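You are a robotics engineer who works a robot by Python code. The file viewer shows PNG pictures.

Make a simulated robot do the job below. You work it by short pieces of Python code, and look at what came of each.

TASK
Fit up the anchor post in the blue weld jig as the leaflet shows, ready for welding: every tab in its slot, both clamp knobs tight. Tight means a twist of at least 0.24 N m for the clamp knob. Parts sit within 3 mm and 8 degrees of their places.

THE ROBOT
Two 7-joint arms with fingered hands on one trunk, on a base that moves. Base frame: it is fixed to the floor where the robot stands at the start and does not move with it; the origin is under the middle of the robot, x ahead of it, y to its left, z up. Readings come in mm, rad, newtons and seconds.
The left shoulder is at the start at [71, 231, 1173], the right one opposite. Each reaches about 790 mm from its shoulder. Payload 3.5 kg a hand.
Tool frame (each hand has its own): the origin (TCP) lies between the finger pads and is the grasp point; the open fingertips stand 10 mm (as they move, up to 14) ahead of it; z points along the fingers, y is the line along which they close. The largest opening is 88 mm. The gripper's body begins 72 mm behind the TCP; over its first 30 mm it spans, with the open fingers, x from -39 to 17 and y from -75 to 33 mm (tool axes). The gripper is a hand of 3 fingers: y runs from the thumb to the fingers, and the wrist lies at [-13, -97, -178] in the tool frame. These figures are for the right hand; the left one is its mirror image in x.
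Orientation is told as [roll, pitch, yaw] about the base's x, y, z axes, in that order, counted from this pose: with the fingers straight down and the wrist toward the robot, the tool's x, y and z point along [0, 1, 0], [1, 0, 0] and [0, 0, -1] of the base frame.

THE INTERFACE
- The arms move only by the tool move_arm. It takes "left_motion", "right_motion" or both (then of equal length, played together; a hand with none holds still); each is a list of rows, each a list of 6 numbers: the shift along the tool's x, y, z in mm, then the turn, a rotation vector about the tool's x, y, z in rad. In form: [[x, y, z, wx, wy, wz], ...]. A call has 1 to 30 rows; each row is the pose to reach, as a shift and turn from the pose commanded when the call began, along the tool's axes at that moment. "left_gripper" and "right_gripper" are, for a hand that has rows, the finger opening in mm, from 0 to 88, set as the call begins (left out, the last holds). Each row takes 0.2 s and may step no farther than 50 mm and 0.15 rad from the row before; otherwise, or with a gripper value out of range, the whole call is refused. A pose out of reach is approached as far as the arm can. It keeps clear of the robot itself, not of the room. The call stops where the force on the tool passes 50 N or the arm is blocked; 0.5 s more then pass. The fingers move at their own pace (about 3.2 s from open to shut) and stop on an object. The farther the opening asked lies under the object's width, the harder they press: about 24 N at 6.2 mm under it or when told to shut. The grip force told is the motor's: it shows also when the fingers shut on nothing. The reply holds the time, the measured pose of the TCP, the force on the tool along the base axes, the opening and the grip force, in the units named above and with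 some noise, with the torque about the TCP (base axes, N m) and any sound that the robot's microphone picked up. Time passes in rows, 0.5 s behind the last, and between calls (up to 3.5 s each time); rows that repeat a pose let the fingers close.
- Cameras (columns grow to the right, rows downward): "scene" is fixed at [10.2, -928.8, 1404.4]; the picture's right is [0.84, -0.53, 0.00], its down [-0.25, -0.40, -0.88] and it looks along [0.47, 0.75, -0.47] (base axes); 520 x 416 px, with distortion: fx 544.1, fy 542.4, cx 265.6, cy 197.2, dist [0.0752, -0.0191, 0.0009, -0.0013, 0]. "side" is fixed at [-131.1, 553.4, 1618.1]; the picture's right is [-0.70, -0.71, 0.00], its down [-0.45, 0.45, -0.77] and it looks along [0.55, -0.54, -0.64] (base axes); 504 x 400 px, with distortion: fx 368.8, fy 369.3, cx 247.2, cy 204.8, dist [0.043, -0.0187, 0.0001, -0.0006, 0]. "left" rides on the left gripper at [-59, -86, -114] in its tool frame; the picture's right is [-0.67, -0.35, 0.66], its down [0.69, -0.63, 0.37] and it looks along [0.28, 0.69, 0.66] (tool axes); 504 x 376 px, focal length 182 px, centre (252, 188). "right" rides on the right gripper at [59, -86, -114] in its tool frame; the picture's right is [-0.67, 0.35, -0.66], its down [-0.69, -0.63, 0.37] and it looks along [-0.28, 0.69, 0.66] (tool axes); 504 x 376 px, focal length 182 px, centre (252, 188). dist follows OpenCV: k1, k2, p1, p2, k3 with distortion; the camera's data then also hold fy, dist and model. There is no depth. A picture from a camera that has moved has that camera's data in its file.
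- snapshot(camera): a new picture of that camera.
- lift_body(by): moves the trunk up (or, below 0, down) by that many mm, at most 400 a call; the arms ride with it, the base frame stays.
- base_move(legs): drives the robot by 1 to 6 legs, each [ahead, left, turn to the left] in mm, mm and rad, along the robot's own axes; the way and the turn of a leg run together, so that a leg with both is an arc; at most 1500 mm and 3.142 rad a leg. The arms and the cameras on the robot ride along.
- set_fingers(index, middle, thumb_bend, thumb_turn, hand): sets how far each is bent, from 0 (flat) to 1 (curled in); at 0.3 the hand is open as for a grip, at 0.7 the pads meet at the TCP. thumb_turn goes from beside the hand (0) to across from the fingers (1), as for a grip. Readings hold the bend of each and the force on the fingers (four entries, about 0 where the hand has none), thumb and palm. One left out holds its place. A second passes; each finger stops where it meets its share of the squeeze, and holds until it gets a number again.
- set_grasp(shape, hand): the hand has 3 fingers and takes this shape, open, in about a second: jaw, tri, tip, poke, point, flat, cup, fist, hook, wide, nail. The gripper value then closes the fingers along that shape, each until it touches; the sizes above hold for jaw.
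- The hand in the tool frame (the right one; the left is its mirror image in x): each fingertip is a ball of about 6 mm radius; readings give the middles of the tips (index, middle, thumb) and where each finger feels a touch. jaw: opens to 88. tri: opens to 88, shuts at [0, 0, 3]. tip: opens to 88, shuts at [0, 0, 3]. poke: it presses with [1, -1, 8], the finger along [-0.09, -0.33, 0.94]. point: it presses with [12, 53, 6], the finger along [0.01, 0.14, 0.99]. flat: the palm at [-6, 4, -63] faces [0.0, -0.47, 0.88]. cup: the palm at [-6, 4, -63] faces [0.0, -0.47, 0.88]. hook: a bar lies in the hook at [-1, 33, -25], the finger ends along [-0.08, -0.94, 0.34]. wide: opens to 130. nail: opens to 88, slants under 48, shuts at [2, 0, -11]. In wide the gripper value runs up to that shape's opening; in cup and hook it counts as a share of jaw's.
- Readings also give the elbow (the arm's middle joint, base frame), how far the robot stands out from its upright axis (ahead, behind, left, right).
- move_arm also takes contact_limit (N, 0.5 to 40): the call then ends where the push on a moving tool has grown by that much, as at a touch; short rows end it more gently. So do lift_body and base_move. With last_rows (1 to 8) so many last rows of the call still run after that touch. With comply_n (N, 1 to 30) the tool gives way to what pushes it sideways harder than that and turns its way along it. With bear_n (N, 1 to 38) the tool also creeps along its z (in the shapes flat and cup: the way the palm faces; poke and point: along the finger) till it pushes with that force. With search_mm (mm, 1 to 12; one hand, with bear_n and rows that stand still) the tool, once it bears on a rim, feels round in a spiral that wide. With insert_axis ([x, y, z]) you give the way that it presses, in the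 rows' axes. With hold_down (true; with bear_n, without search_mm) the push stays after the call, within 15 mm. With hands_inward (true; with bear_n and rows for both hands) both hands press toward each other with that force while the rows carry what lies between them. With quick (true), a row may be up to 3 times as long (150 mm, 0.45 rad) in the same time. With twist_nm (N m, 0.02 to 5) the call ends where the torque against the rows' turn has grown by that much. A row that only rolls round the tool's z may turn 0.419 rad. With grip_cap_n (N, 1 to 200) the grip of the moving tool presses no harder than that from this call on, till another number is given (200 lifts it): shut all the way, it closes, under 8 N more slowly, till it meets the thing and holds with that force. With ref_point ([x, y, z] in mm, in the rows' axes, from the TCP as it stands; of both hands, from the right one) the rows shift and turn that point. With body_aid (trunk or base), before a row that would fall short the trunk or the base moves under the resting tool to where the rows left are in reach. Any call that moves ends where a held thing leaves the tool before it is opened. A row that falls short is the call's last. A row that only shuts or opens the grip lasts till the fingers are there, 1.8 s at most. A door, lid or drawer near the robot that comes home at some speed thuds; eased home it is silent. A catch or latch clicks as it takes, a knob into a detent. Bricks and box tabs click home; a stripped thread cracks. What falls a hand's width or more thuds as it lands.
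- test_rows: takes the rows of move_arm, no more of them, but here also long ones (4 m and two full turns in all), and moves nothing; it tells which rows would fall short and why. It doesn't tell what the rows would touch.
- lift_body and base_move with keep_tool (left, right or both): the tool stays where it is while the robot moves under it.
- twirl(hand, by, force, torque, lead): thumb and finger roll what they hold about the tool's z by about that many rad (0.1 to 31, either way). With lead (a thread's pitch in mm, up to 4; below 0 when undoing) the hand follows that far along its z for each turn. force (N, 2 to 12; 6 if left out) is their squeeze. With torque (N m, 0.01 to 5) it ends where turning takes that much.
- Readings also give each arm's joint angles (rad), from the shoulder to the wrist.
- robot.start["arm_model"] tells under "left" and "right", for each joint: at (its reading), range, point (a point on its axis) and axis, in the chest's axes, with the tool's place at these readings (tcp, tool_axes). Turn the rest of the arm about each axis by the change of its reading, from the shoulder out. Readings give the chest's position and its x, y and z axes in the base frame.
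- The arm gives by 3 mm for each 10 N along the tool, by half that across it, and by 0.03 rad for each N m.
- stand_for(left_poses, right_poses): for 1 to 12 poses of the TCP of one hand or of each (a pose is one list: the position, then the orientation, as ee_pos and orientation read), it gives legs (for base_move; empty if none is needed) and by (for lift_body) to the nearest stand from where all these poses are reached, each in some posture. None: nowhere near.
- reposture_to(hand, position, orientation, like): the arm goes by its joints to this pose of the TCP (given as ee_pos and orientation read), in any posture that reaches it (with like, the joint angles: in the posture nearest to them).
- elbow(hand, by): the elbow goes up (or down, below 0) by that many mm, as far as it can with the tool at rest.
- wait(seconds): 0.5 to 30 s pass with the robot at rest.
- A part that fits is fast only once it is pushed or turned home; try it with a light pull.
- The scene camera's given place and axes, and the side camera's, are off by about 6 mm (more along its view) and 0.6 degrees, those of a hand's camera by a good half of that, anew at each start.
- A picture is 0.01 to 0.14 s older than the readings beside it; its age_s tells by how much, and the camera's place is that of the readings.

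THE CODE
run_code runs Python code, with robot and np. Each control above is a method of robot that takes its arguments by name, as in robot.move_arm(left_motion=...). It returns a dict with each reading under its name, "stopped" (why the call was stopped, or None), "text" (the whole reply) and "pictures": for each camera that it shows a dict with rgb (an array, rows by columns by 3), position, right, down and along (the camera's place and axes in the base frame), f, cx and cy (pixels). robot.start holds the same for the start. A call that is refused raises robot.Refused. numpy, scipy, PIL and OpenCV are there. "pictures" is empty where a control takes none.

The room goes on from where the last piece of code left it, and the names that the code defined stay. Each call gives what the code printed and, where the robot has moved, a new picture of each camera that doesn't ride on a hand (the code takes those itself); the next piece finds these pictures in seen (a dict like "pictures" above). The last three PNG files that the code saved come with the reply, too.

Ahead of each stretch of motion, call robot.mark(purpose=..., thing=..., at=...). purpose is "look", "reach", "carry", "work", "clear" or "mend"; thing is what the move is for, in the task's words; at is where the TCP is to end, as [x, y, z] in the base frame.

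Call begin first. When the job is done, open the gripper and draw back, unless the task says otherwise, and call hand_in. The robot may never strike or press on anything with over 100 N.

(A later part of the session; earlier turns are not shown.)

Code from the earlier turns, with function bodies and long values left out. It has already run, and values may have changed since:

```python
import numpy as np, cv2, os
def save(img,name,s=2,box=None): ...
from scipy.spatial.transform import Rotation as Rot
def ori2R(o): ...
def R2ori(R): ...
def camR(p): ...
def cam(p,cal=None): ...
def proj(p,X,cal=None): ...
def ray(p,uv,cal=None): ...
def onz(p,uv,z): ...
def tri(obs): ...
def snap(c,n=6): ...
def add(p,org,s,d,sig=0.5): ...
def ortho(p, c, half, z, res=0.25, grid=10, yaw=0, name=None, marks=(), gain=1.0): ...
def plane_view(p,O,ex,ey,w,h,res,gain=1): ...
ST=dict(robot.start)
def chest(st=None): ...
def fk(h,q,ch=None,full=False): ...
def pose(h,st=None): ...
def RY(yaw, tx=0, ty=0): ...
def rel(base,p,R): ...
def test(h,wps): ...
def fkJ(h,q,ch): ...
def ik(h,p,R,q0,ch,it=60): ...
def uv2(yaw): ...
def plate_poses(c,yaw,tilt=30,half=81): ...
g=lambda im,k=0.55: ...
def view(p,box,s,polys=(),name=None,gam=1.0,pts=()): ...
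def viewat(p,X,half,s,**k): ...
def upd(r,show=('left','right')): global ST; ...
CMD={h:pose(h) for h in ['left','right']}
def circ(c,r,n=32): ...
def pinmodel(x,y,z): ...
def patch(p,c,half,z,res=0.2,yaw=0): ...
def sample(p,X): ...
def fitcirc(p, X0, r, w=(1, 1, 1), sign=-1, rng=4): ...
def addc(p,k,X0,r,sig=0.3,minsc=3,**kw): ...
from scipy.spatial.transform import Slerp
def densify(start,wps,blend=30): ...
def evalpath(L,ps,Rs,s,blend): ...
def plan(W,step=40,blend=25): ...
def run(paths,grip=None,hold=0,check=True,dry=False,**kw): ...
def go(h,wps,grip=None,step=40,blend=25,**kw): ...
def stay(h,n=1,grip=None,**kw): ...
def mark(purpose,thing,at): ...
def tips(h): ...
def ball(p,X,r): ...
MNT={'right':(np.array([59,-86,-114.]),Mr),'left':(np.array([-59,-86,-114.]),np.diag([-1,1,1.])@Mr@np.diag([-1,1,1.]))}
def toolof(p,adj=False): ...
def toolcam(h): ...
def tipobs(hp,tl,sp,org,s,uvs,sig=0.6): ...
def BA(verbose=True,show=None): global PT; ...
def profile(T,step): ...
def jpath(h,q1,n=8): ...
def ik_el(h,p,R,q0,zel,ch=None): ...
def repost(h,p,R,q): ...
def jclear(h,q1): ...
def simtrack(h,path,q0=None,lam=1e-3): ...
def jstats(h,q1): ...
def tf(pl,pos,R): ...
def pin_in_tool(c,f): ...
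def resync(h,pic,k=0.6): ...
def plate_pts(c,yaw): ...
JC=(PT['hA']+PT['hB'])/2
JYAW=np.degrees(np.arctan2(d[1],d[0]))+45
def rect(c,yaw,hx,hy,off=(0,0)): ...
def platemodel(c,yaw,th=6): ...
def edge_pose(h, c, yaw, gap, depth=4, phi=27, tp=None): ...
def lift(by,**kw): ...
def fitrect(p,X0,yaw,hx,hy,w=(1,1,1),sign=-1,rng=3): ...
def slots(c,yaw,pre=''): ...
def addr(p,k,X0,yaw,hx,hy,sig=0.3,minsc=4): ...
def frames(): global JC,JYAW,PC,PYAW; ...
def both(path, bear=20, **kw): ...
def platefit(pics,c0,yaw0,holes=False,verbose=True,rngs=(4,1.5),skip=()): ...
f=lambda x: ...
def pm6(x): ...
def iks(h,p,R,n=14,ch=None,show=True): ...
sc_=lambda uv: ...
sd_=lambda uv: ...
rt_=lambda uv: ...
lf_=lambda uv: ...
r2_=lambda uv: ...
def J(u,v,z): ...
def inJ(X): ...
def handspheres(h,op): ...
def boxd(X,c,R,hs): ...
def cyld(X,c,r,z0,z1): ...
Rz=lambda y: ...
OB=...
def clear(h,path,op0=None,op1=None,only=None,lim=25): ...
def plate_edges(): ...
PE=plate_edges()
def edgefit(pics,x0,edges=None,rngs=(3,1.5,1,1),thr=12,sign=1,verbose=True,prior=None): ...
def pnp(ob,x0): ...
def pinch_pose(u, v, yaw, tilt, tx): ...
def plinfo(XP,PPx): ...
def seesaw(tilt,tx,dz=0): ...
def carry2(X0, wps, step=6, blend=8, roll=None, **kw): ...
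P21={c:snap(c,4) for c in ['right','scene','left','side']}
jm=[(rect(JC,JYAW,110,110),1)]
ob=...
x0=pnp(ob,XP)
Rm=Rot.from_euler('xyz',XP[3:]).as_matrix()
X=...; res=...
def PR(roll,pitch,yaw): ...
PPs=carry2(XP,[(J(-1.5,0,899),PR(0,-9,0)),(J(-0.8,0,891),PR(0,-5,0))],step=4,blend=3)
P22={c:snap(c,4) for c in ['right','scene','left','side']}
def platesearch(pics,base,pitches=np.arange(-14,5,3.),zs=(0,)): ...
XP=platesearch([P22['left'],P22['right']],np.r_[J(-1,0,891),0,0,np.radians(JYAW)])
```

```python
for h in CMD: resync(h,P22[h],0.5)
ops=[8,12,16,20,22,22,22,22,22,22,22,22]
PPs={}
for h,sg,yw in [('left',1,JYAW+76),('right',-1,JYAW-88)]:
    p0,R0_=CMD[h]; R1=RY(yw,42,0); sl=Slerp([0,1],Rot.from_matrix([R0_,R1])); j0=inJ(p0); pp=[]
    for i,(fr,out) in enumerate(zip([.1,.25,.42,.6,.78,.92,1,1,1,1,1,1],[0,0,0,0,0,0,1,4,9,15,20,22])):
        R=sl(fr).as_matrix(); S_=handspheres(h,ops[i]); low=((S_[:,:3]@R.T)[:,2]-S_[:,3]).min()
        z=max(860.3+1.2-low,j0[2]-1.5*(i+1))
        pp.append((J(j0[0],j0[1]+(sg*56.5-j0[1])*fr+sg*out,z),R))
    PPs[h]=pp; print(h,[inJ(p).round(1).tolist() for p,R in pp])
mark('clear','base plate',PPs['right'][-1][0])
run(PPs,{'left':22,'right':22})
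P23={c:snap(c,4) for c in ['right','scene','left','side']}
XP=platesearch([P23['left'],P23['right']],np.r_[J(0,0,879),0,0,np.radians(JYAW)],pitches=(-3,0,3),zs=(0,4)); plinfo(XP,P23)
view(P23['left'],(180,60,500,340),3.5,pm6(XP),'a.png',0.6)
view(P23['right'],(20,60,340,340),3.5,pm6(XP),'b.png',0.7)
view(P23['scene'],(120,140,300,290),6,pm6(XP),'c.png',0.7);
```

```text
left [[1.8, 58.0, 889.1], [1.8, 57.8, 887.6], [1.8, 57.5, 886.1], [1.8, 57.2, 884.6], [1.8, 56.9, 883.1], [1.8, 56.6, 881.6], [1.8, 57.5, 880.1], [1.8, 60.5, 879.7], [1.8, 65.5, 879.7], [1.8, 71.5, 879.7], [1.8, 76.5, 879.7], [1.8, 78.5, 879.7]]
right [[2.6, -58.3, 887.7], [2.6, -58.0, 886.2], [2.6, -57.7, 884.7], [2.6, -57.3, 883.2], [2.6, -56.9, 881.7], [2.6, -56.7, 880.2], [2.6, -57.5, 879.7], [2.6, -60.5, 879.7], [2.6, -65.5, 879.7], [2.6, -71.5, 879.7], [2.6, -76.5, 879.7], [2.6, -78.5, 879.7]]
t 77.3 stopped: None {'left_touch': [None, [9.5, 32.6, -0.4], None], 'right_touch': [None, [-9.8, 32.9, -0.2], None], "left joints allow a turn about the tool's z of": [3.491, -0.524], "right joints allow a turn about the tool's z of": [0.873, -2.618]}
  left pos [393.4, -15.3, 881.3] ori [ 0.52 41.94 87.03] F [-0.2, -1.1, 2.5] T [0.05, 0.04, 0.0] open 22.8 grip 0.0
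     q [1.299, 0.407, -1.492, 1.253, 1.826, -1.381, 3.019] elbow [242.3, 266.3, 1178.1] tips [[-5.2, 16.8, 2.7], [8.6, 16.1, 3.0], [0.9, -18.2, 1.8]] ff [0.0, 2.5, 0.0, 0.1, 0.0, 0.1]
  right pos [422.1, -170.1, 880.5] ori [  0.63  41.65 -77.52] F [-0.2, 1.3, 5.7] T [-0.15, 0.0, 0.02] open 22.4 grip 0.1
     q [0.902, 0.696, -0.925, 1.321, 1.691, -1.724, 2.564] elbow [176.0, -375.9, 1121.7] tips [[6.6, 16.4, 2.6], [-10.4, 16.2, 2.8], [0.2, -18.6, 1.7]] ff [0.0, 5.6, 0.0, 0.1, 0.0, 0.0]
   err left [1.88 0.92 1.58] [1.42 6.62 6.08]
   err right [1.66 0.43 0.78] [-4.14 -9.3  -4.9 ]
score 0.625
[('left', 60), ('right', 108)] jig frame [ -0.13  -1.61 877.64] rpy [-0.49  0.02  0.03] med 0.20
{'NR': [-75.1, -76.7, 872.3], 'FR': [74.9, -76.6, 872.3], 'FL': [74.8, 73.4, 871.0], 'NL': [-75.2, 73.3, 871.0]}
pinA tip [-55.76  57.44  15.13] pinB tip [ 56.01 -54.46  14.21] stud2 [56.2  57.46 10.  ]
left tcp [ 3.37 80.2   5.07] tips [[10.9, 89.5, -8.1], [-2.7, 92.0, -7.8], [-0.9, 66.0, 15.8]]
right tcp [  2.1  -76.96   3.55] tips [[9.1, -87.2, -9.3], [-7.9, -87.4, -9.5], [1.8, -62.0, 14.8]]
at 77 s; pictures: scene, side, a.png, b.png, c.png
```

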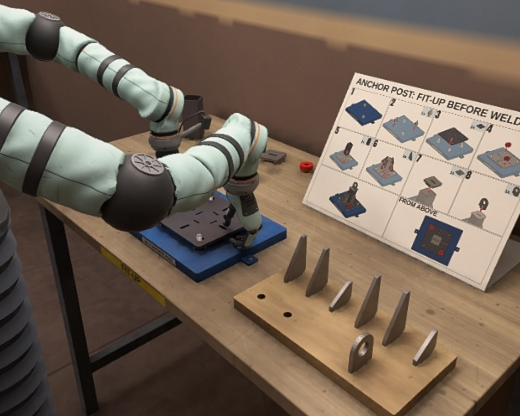

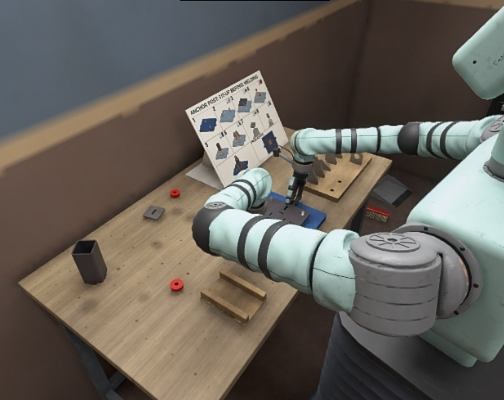

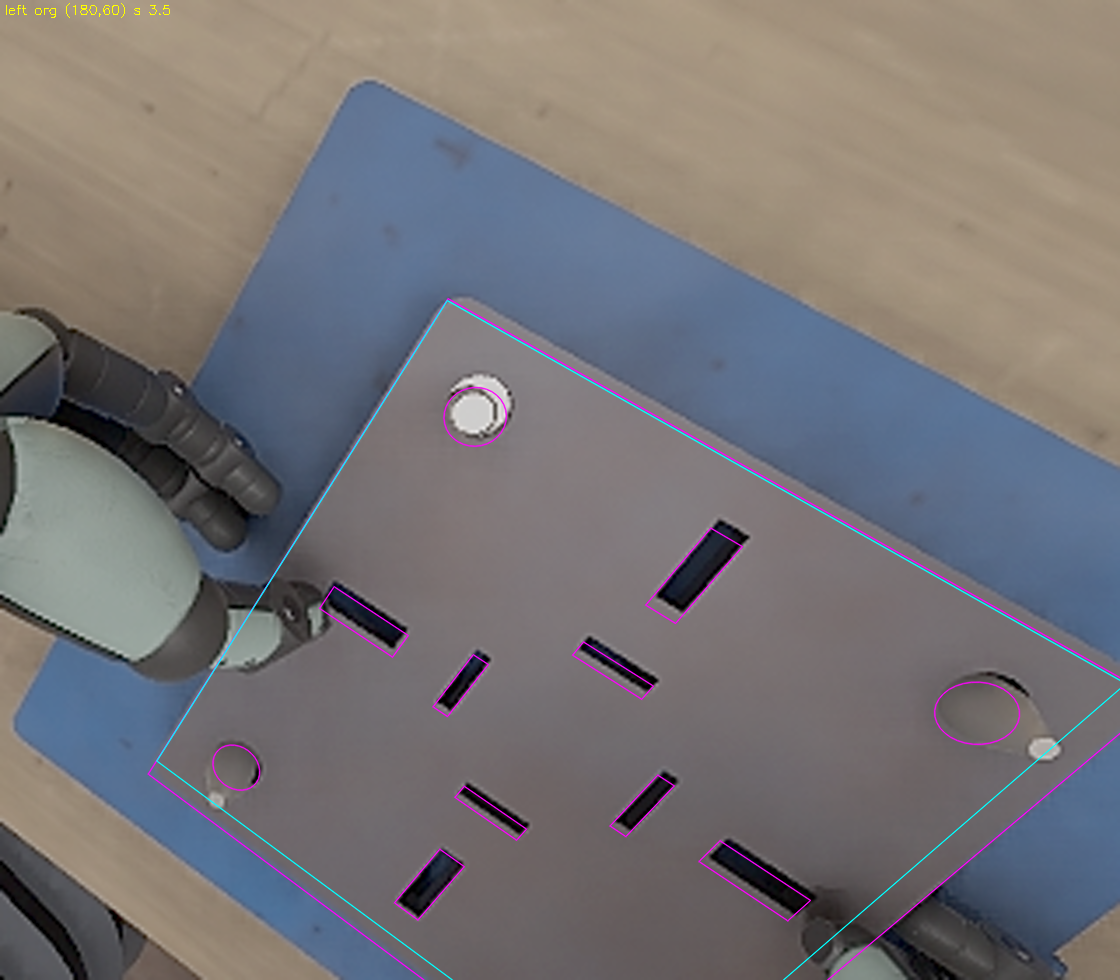

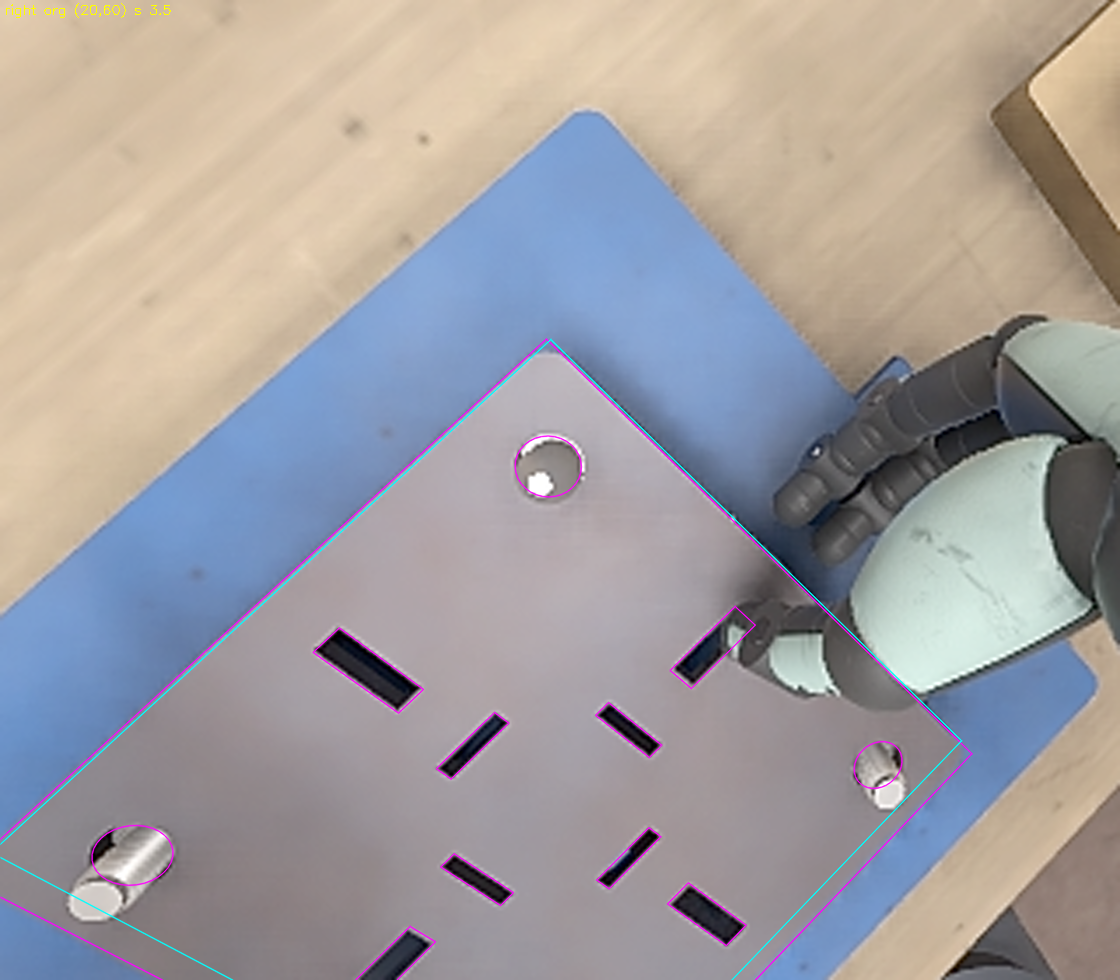

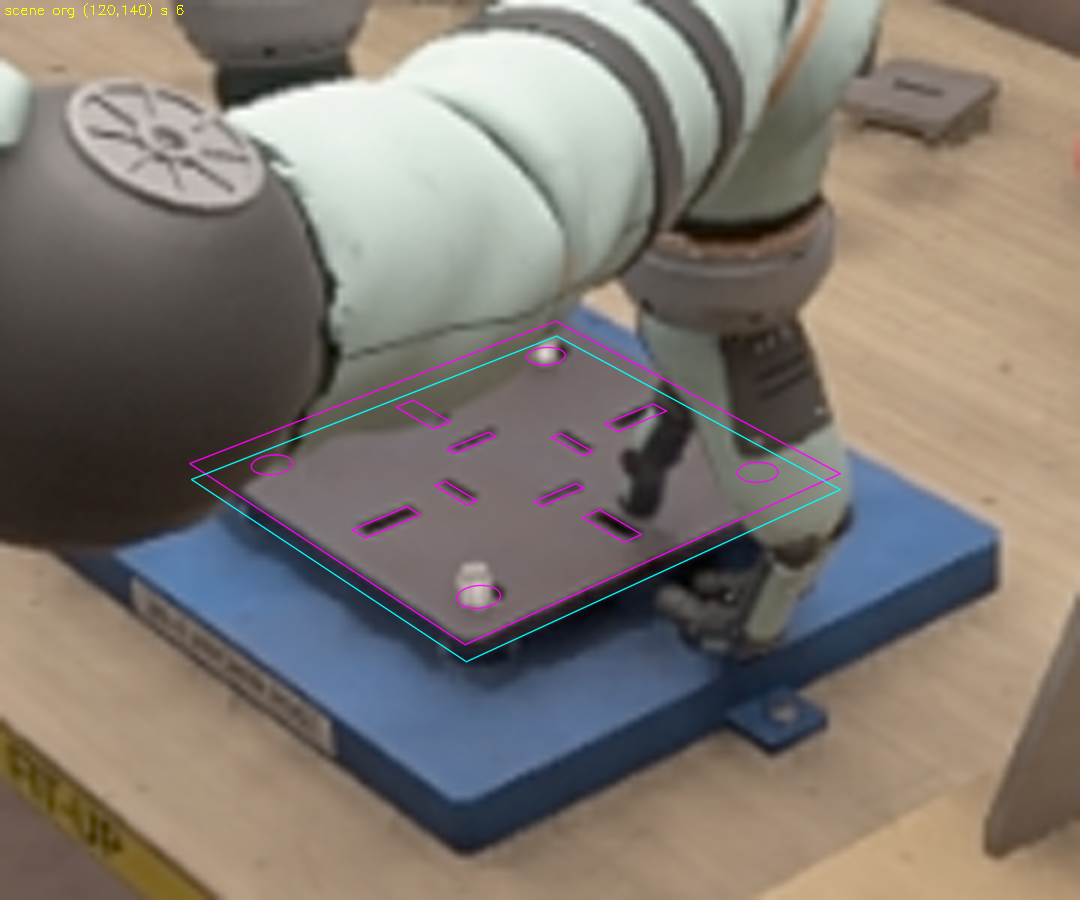

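```python
ZP=878.5
OB['plate']=lambda X:boxd(X,J(0,0,ZP-3),Rz(JYAW),[75,75,3])
for i,k in enumerate(['g1','g2','g3','g4']):
    OB[k]=(lambda c:(lambda X:np.maximum(boxd(X,c,Rz(10.6),[25,3,38]),((X-c)@Rz(10.6))@np.array([-0.85,0,0.526])-5.5)))(np.r_[(PT[k]-21*uv2(10.6)[0])[:2],898])
OB['leaflet']=lambda X:boxd(X,(PT['lfTL']+PT['lfR'])/2,np.array([(PT['lfR']-PT['lfL'])/np.linalg.norm(PT['lfR']-PT['lfL']),(PT['lfTL']-PT['lfL'])/np.linalg.norm(PT['lfTL']-PT['lfL']),np.cross((PT['lfR']-PT['lfL'])/np.linalg.norm(PT['lfR']-PT['lfL']),(PT['lfTL']-PT['lfL'])/np.linalg.norm(PT['lfTL']-PT['lfL']))]).T,[210,150,2])
ev=uv2(JYAW)[1]
K1=PT['k1'].copy(); Rk=RY(-35)
W={'left':[(CMD['left'][0]+8*ev+[0,0,45],RY(JYAW+68,38,0)),(K1+[0,0,75],Rk),(K1+[0,0,45],Rk)],
   'right':[(CMD['right'][0]-8*ev+[0,0,60],CMD['right'][1]),((395,-270,1010),RY(0)),((385,-345,1010),RY(75))]}
PP=plan(W,step=40)
for h in PP: clear(h,PP[h],22,60 if h=='left' else 26)
more={'left':[(K1,Rk),(K1+[0,0,70],Rk),(PT['s1']+[0,0,50],RY(-55)),(PT['s1']+[0,0,10],RY(-55))],'right':[PP['right'][-1]]*4}
run({h:PP[h]+more[h] for h in PP},dry=True)
mark('reach','first clamp knob',K1-[0,0,3])
run(PP,{'left':60,'right':26})
r=upd(robot.set_grasp(shape='tip',hand='left'),['left'])
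P24={c:snap(c,4) for c in ['right','scene','left','side']}
def knobmodel(c): c=np.array(c,float); return [circ(c,16),circ(c,4),circ(c-[0,0,12],16),circ(c-[0,0,19.5],12)]
XJ=np.r_[J(0,0,ZP),0,0,np.radians(JYAW)]
viewat(P24['left'],K1,70,7,polys=knobmodel(K1),name='a.png',gam=0.7)
view(P24['right'],(0,0,504,376),2.5,pm6(XJ),'b.png',0.7);
```

```text
left {'jig': (9.0, 0, [9.0, 18.0, 3.0]), 'plate': (9.1, 0, [-5.0, 18.0, 3.0])}
right {'jig': (12.5, 0, [-9.0, 17.0, 3.0]), 'plate': (10.1, 0, [5.0, 17.0, 3.0])}
30 rows every row is in reach
left fingertips at the last pose, as now bent (base frame): [[365.0, -175.0, 894.0], [376.0, -166.0, 894.0], [349.0, -144.0, 895.0]]
right fingertips at the last pose, as now bent (base frame): [[383.0, -325.0, 1005.0], [398.0, -330.0, 1005.0], [380.0, -360.0, 1006.0]]
t 83.6 stopped: None {"left joints allow a turn about the tool's z of": [0.0, 0.0], "right joints allow a turn about the tool's z of": [2.443, -1.047]}
  left pos [428.8, 264.5, 905.6] ori [ -0.29   0.4  -34.43] F [-0.3, 0.0, -0.3] T [0.03, -0.02, -0.03] open 58.9 grip 0.0
     q [1.044, 1.161, -1.403, 1.6, 1.468, -0.553, 0.302] elbow [138.3, 470.1, 1218.1] tips [[-4.3, 35.6, 2.6], [9.2, 35.9, 3.1], [0.3, -37.0, 2.2]] ff [0.1, 0.0, 0.0, 0.0, 0.0, 0.0]
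  right pos [384.2, -343.6, 1007.5] ori [-0.57 -0.06 75.  ] F [0.2, 0.4, -0.1] T [-0.01, 0.01, 0.02] open 27.1 grip 0.0
     q [0.693, 1.218, -0.593, 1.484, 2.327, -1.482, -0.667] elbow [86.5, -499.9, 1190.4] tips [[6.5, 19.4, 2.1], [-9.3, 18.6, 3.5], [0.0, -20.0, 1.5]] ff [0.0, 0.0, 0.1, 0.1, 0.0, 0.1]
   err left [-0.94  1.27  1.29] [-0.12  8.6   9.88]
   err right [-0.8  1.4 -2.5] [-1.62 -9.92 -0.  ]
t 84.5 stopped: None {}
  left pos [428.9, 264.6, 905.6] ori [ -0.29   0.4  -34.43] F [0.1, 0.8, 0.1] T [0.01, -0.01, -0.01] open 79.3 grip 0.0
     q [1.044, 1.161, -1.403, 1.6, 1.468, -0.553, 0.302] elbow [138.3, 470.1, 1218.1] tips [[-0.4, 45.7, 2.9], [7.7, -2.9, -35.0], [-0.2, -50.3, 1.2]] ff [0.0, 0.0, 0.0, 0.1, 0.0, 0.0]
at 86 s; pictures: scene, side, a.png, b.png
```

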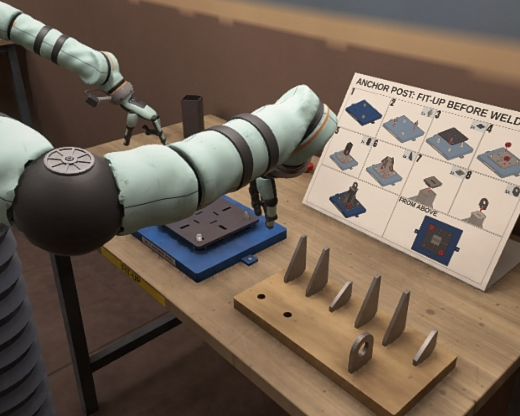

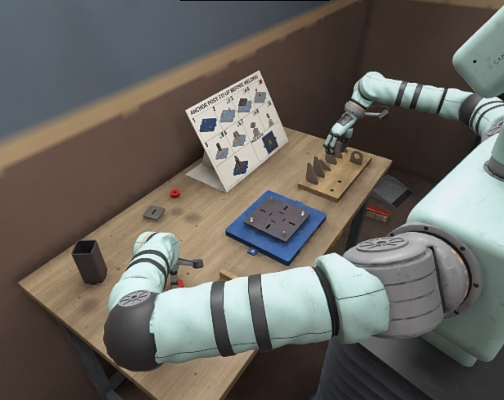

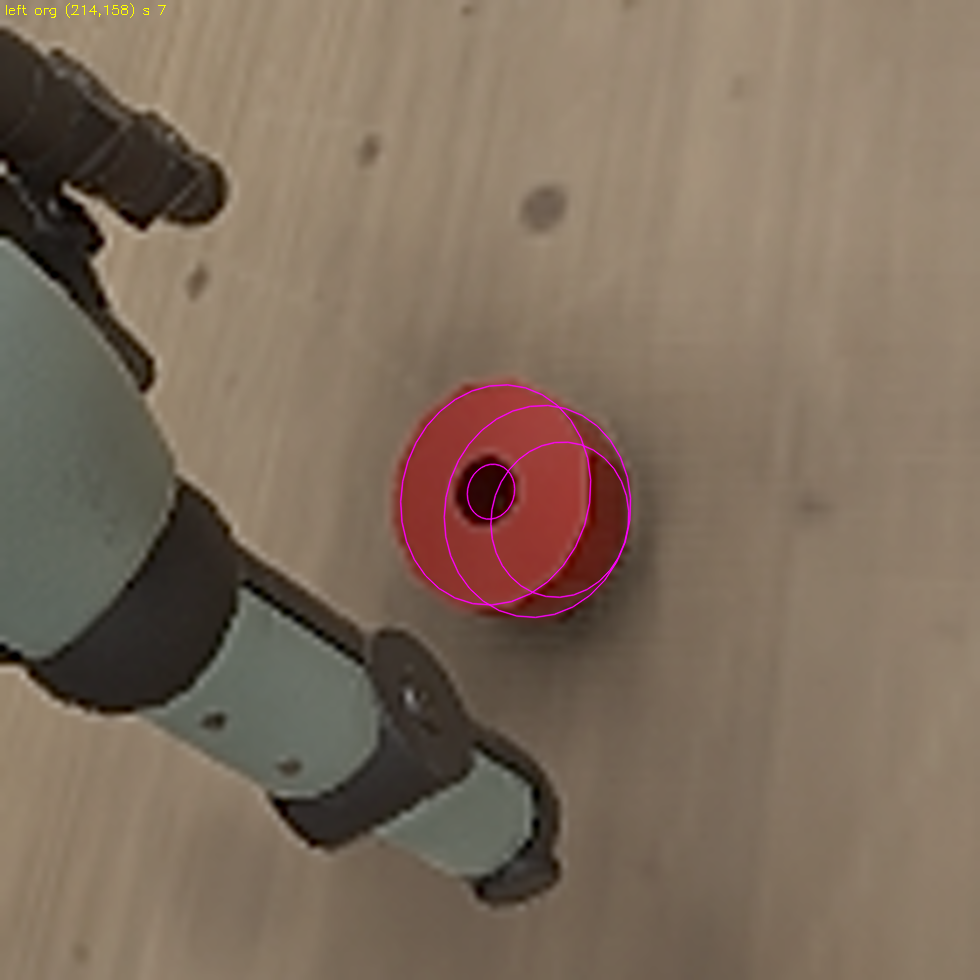

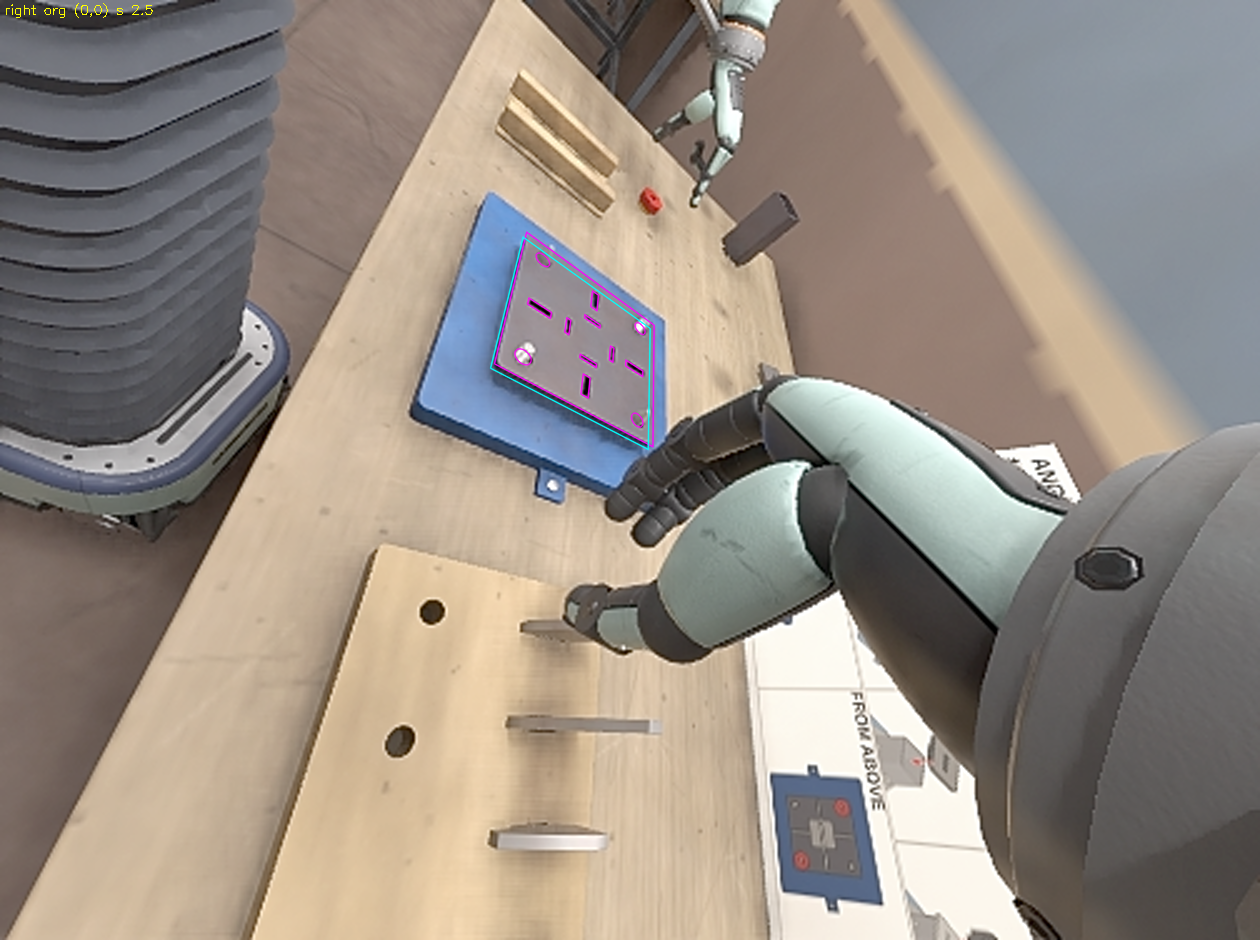

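```python
def knobfit(p,c0,rng=4):
    c1,s1=fitcirc(p,c0,5.0,w=(1,0,0),rng=rng); return c1
p=P24['left']; kc=knobfit(p,K1); a,R=toolof(p); print(kc,a,R.T@(kc-a))
resync('left',p,0.7); resync('right',P24['right'],0.7)
tgt=CMD['left'][0]+np.r_[(kc-a)[:2],0]; tgt[2]=856.0
go('left',[(tgt,Rk)],grip=44,step=14)
P25={c:snap(c,4) for c in ['left','scene']}
p=P25['left']; kc=knobfit(p,K1); a,R=toolof(p); print(kc,a,'in tool',R.T@(kc-a))
def knobmodel(c): c=np.array(c,float); return [circ(c,17),circ(c,5),circ(c-[0,0,12],17),circ(c-[0,0,19.5],12)]
viewat(p,kc,60,8,polys=knobmodel(kc),name='a.png',gam=0.7)
viewat(P25['scene'],K1,25,16,polys=knobmodel(K1),name='b.png',gam=0.7);
```

```text
[430.64 263.43 859.31] [429.65 263.59 905.22] [ 0.55  1.18 45.91]
t 89.8 stopped: None {"left joints allow a turn about the tool's z of": [0.0, 0.0]}
  left pos [430.8, 264.6, 856.6] ori [  0.11   0.06 -35.18] F [0.3, 0.0, -0.2] T [-0.02, -0.02, 0.0] open 42.8 grip 0.1
     q [0.99, 1.072, -1.44, 1.475, 1.436, -0.447, 0.213] elbow [144.9, 456.3, 1185.4] tips [[-0.3, 27.6, 3.2], [6.9, -3.2, -40.0], [0.4, -28.2, 1.7]] ff [0.1, 0.1, 0.0, 0.1, 0.0, 0.0]
   err left [0.24 1.13 0.6 ] [ 2.21 -0.33 -3.14]
[427.24 263.93 859.31] [430.24 264.72 854.73] in tool [-2.35 -2.   -4.58]
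at 90 s; pictures: scene, side, a.png, b.png
```

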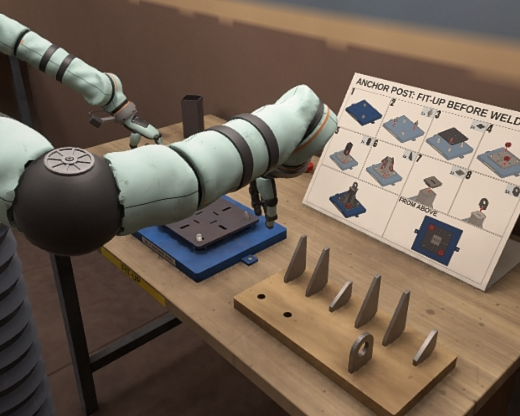

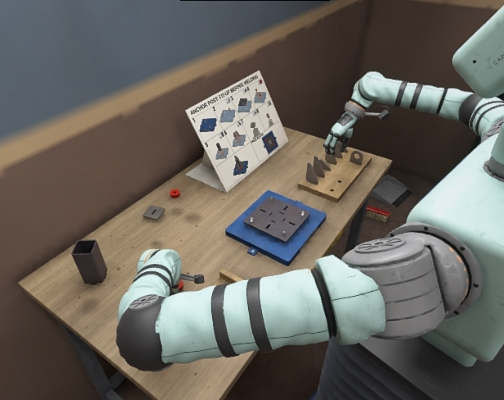

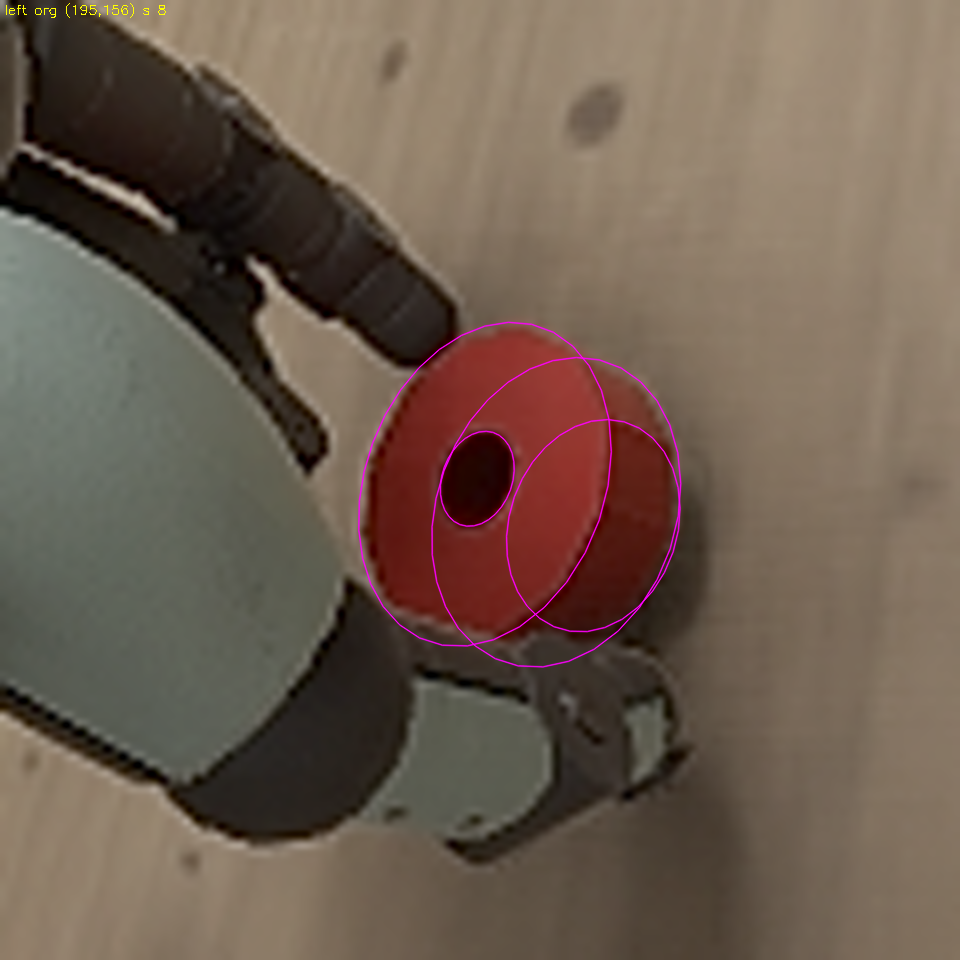

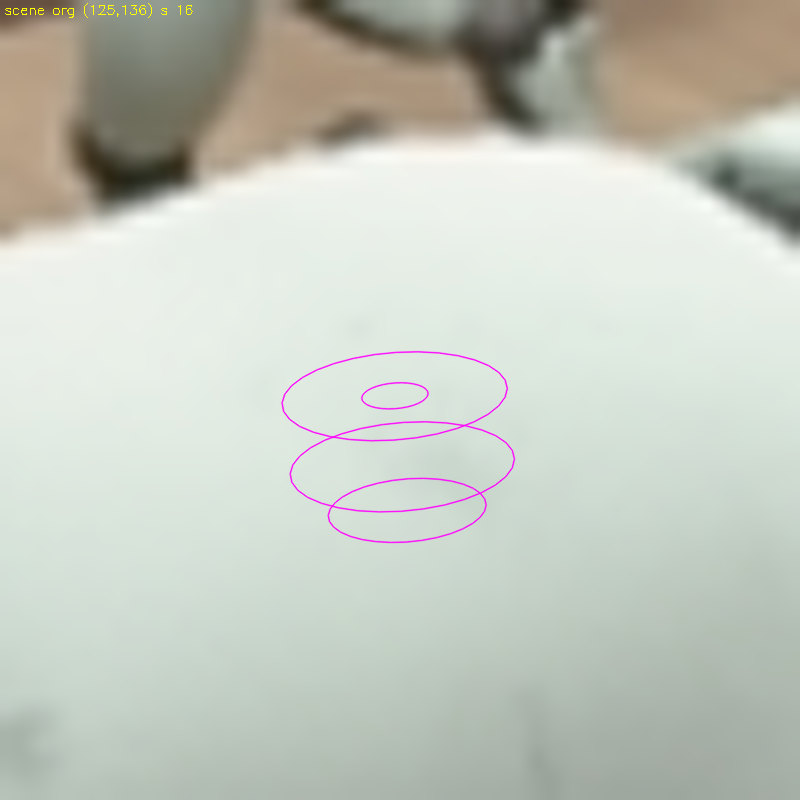

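```python
def fuse(h,pic,k=0.5,setcmd=True):
    a,R=toolof(pic); p,Rr=pose(h); p0,R0_=CMD[h]
    pos=p0+k*((a+p)/2-p0); Rf=Rot.from_matrix([R,Rr]).mean().as_matrix()
    pic['adj']=np.r_[pos+Rf@MNT[h][0]-np.array(pic['position']),Rot.from_matrix(Rf@R.T).as_rotvec()]
    if setcmd: CMD[h]=(pos,Slerp([0,1],Rot.from_matrix([R0_,Rf]))(0.7).as_matrix())
    return pos,Rf
a,R=fuse('left',p); kc=knobfit(p,K1); print('in tool',R.T@(kc-a))
tgt=a+0.8*np.r_[(kc-a)[:2],0]; tgt[2]=856.0
run({'left':[(tgt,Rk)]*5},{'left':20},grip_cap_n=10)
P26={c:snap(c,4) for c in ['left']}
p=P26['left']; a,R=fuse('left',p); kc=knobfit(p,K1); KT=R.T@(kc-a); print('in tool',KT)
viewat(p,kc,60,8,polys=knobmodel(kc),name='a.png',gam=0.7)
assert ST['left_grasp_force']>6 and 27<ST['left_opening']<36
Rs=RY(-55); hov=PT['s1']+[0,0,19.5+10]-Rs@KT
mark('carry','first clamp knob',hov-[0,0,11])
go('left',[(tgt+[0,-5,85],Rk),(hov+[0,15,25],Rs),(hov,Rs)],hold=1)
P27={c:snap(c,6) for c in ['right','scene','left','side']}
p=P27['left']; a,R=fuse('left',p)
km=tf([m*[1,1,-1] for m in knobmodel((0,0,0))],a+R@KT,R)+[(circ(PT['s1'],5),1)]
view(p,(150,100,450,376),3.5,km+pm6(XJ),'a.png',0.7)
viewat(P27['right'],PT['s1']+[0,0,15],30,14,polys=km+pm6(XJ),name='b.png',gam=0.8)
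viewat(P27['scene'],PT['s1']+[0,0,15],30,14,polys=km+pm6(XJ),name='c.png',gam=0.7);
```

```text
in tool [-1.68 -1.14 -3.48]
t 90.9 stopped: None {'left_mean force': [-0.25, -0.27, 0.21], 'left_touch': [[-0.1, 17.1, 3.6], None, [-0.3, -16.1, 1.5]], 'right_mean force': [0.08, 0.03, -0.33], "left joints allow a turn about the tool's z of": [0.0, 0.0]}
  left pos [428.8, 263.1, 856.0] ori [  0.11   0.06 -35.18] F [-0.1, -0.4, 0.5] T [-0.01, 0.01, -0.02] open 29.7 grip 9.9
     q [0.988, 1.075, -1.438, 1.485, 1.421, -0.449, 0.229] elbow [143.4, 459.6, 1186.8] tips [[-0.4, 20.0, 2.8], [7.3, -2.7, -45.5], [0.2, -19.7, 2.1]] ff [8.6, 0.1, 0.0, 0.0, 8.6, 0.1]
   err left [-0.22 -0.38  0.  ] [ 2.21 -0.33 -3.14]
in tool [-0.54 -0.14 -3.13]
t 95.0 stopped: None {'left_touch': [[1.0, 16.4, 2.8], None, [0.1, -16.0, 1.0]], "left joints allow a turn about the tool's z of": [1.047, -1.396]}
  left pos [360.3, -158.1, 913.9] ori [  0.     0.06 -54.66] F [-0.9, 1.0, 0.1] T [-0.01, 0.01, -0.05] open 29.6 grip 9.9
     q [1.306, 0.185, -1.438, 1.299, 1.157, -0.913, 0.86] elbow [233.2, 197.7, 1165.7] tips [[-0.4, 20.0, 2.8], [7.5, -2.4, -49.7], [0.2, -19.7, 2.1]] ff [8.6, 0.0, 0.1, 0.0, 8.7, 0.1]
   err left [0.9  0.56 0.48] [0.82 0.58 5.93]
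at 95 s; pictures: scene, side, a.png, b.png, c.png
```

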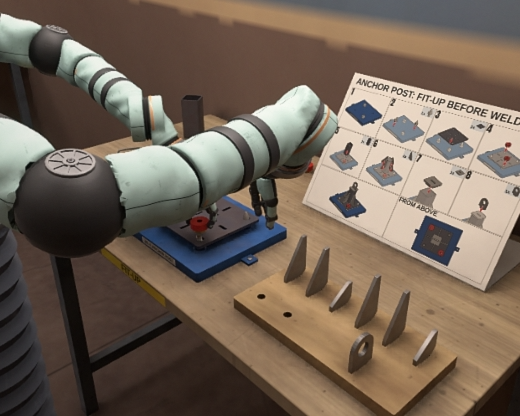

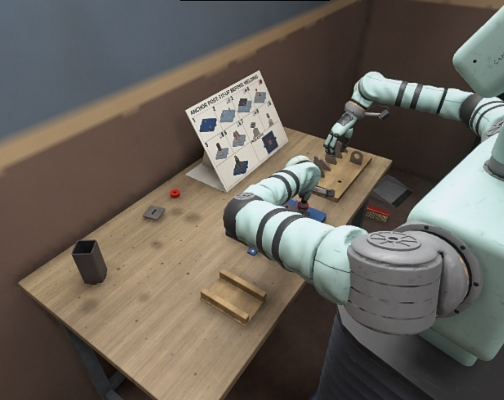

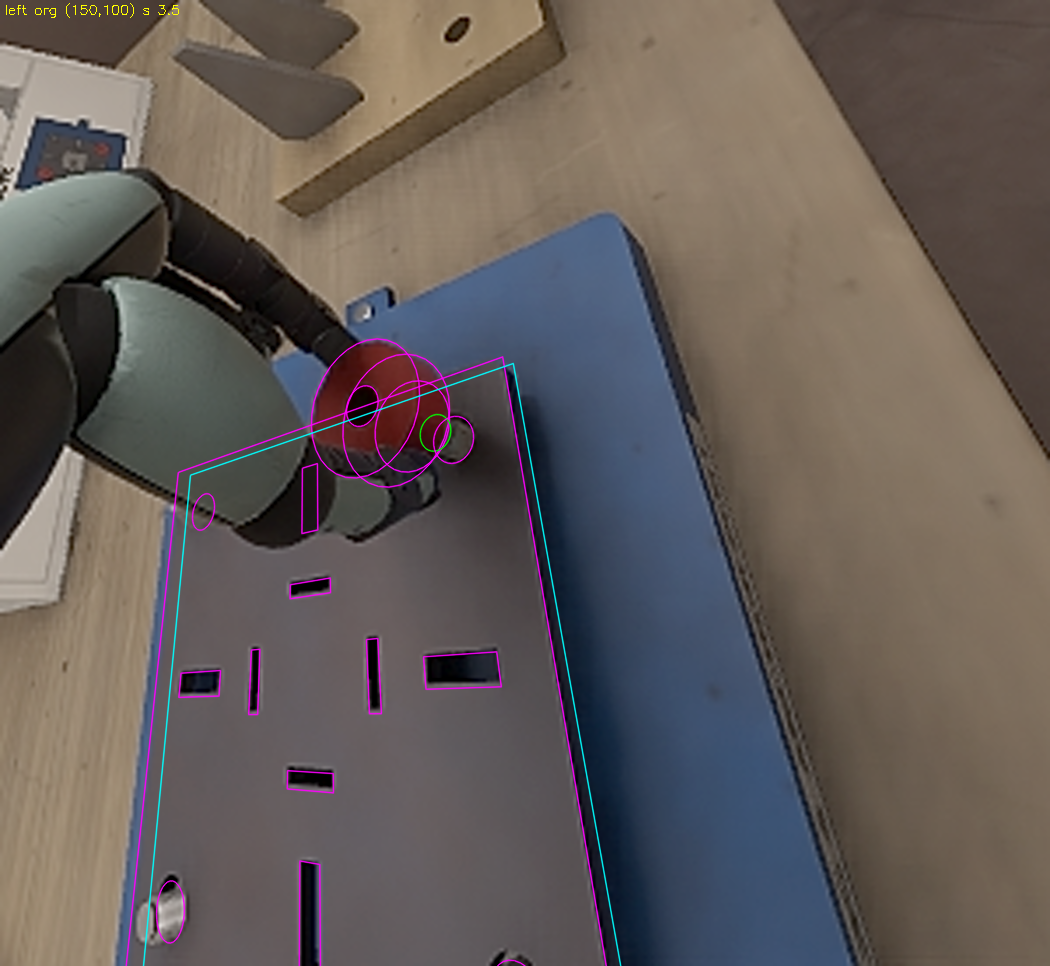

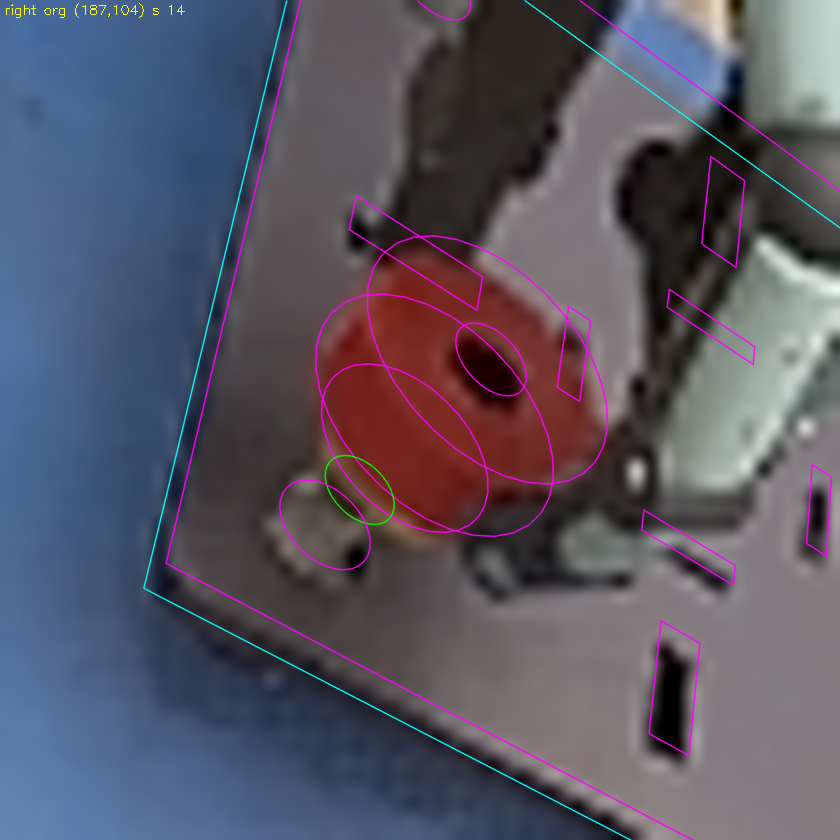

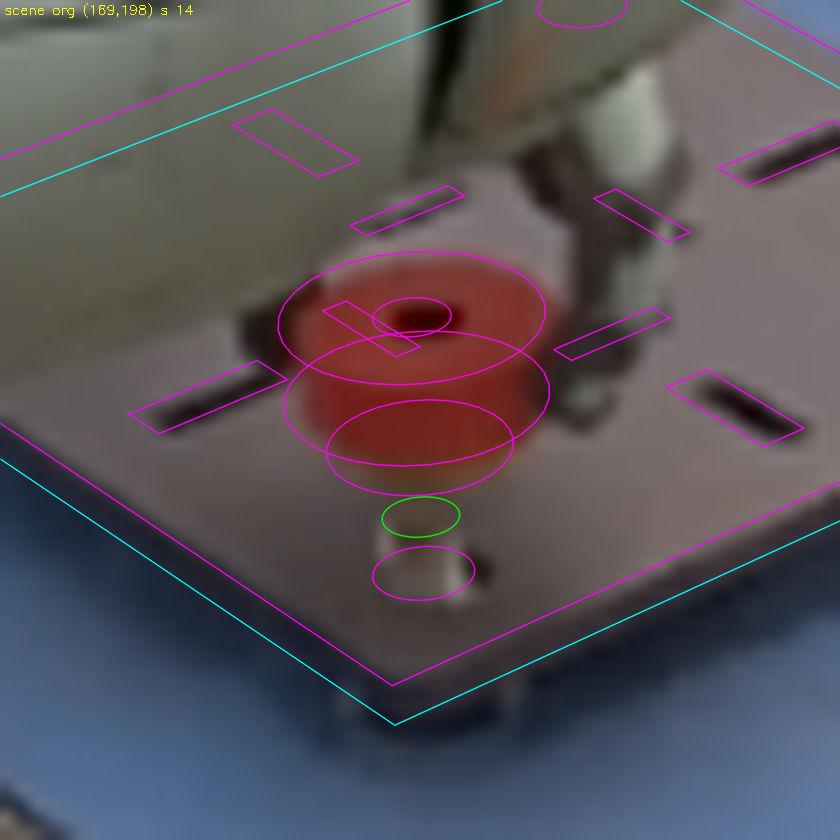

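```python
pr=lambda x:np.r_[(x[2]-ZP)*3,x[3:5]*1000]
XJ=edgefit([P24['side'],P23['scene'],P27['scene']],XJ,rngs=(1,1),prior=pr)
def register(p,X=None,rngs=(3,1.5,1),k=1.0):
    # shift the picture's pose so that the seated plate is where it is known to be
    X=XJ if X is None else X
    x=edgefit([p],X,rngs=rngs,prior=lambda x:np.r_[(x[:3]-X[:3])*0.25,(x[3:]-X[3:])*200],verbose=False)
    D=Rot.from_euler('xyz',X[3:])*Rot.from_euler('xyz',x[3:]).inv(); R,t=cam(p)
    adj=p.get('adj',np.zeros(6)); dt=X[:3]+D.apply(t-x[:3])-t
    p['adj']=np.r_[adj[:3]+dt,(D*Rot.from_rotvec(adj[3:])).as_rotvec()]
    print('register',p['name'],X[:3]-x[:3],np.degrees(D.as_rotvec()))
for h in CMD: register(P27[h])
k0=a+R@KT
ob=[(P27[c],proj(P27[c],knobfit(P27[c],k0))) for c in ['left','right','scene']]
kc,res=tri(ob); print(kc,res,'to stud',PT['s1']-kc)
a2,R2=toolof(P27['left'],True); print('in tool',R2.T@(kc-a2),a2-CMD['left'][0])
```

```text
[('side', 102), ('scene', 85), ('scene', 63)] jig frame [  1.48  -1.04 877.99] rpy [-0.    0.   -0.01] med 0.15
register left [ 0.94 -0.01  0.13] [ 0.02  0.05 -0.03]
register right [0.81 0.5  1.07] [-0.   -0.03  0.02]
[ 361.38 -158.63  915.92] [ 0.09 -0.02  0.12  0.16 -0.12 -0.15] to stud [ -2.5   -0.23 -28.87]
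in tool [ 0.06  0.51 -2.2 ] [0.94 0.   0.15]
at 95 s; pictures: none, as the robot has not moved
```

```python
p0=CMD['left'][0]+[-2.3,-0.1,0]
r=run({'left':[(p0-[0,0,z],Rs) for z in (3,6,8,10,12,14,16)]},contact_limit=3)
P28={c:snap(c,6) for c in ['right','scene','left']}
for h in CMD: register(P28[h])
k0=np.r_[PT['s1'][:2],pose('left')[0][2]+2.5]
ob=[(P28[c],proj(P28[c],knobfit(P28[c],k0))) for c in ['left','right','scene']]
kc,res=tri(ob); print(kc,res,'to stud',PT['s1']-kc)
km=knobmodel(kc)
viewat(P28['right'],PT['s1']+[0,0,15],30,14,polys=km,name='b.png',gam=0.8)
viewat(P28['scene'],PT['s1']+[0,0,15],30,14,polys=km,name='c.png',gam=0.7)
viewat(P28['left'],kc,50,8,polys=km,name='a.png',gam=0.7);
```

```text
t 97.0 stopped: stopped in row 7 (left hand): the force on the tool changed by as much as was asked; the commanded pose now lies on the row's line, as far along as the tool got {'left_touch': [[0.7, 17.4, 2.7], None, [-0.2, -16.4, 2.2]], "left joints allow a turn about the tool's z of": [1.047, -1.396], 'stopped in row 7 (left hand)': "the force on the tool changed by as much as was asked; the commanded pose now lies on the row's line, as far along as the tool got"}
  left pos [358.1, -159.0, 901.9] ori [ -0.11   0.11 -55.23] F [-0.6, 1.2, 0.6] T [-0.01, -0.03, -0.01] open 29.3 grip 9.8
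     q [1.286, 0.171, -1.447, 1.276, 1.141, -0.892, 0.841] elbow [231.9, 193.8, 1155.4] tips [[-0.4, 20.0, 2.8], [7.5, -2.4, -49.7], [0.9, -20.3, 1.7]] ff [8.4, 0.0, 0.0, 0.0, 9.9, 0.0]
register left [-0.41  0.48  1.53] [-0.04 -0.02  0.05]
register right [0.86 0.84 0.87] [-0.01 -0.02  0.04]
[ 358.68 -158.68  904.62] [-0.01  0.   -0.01  0.11 -0.1  -0.07] to stud [  0.2   -0.18 -17.58]
at 97 s; pictures: scene, side, b.png, c.png, a.png
```

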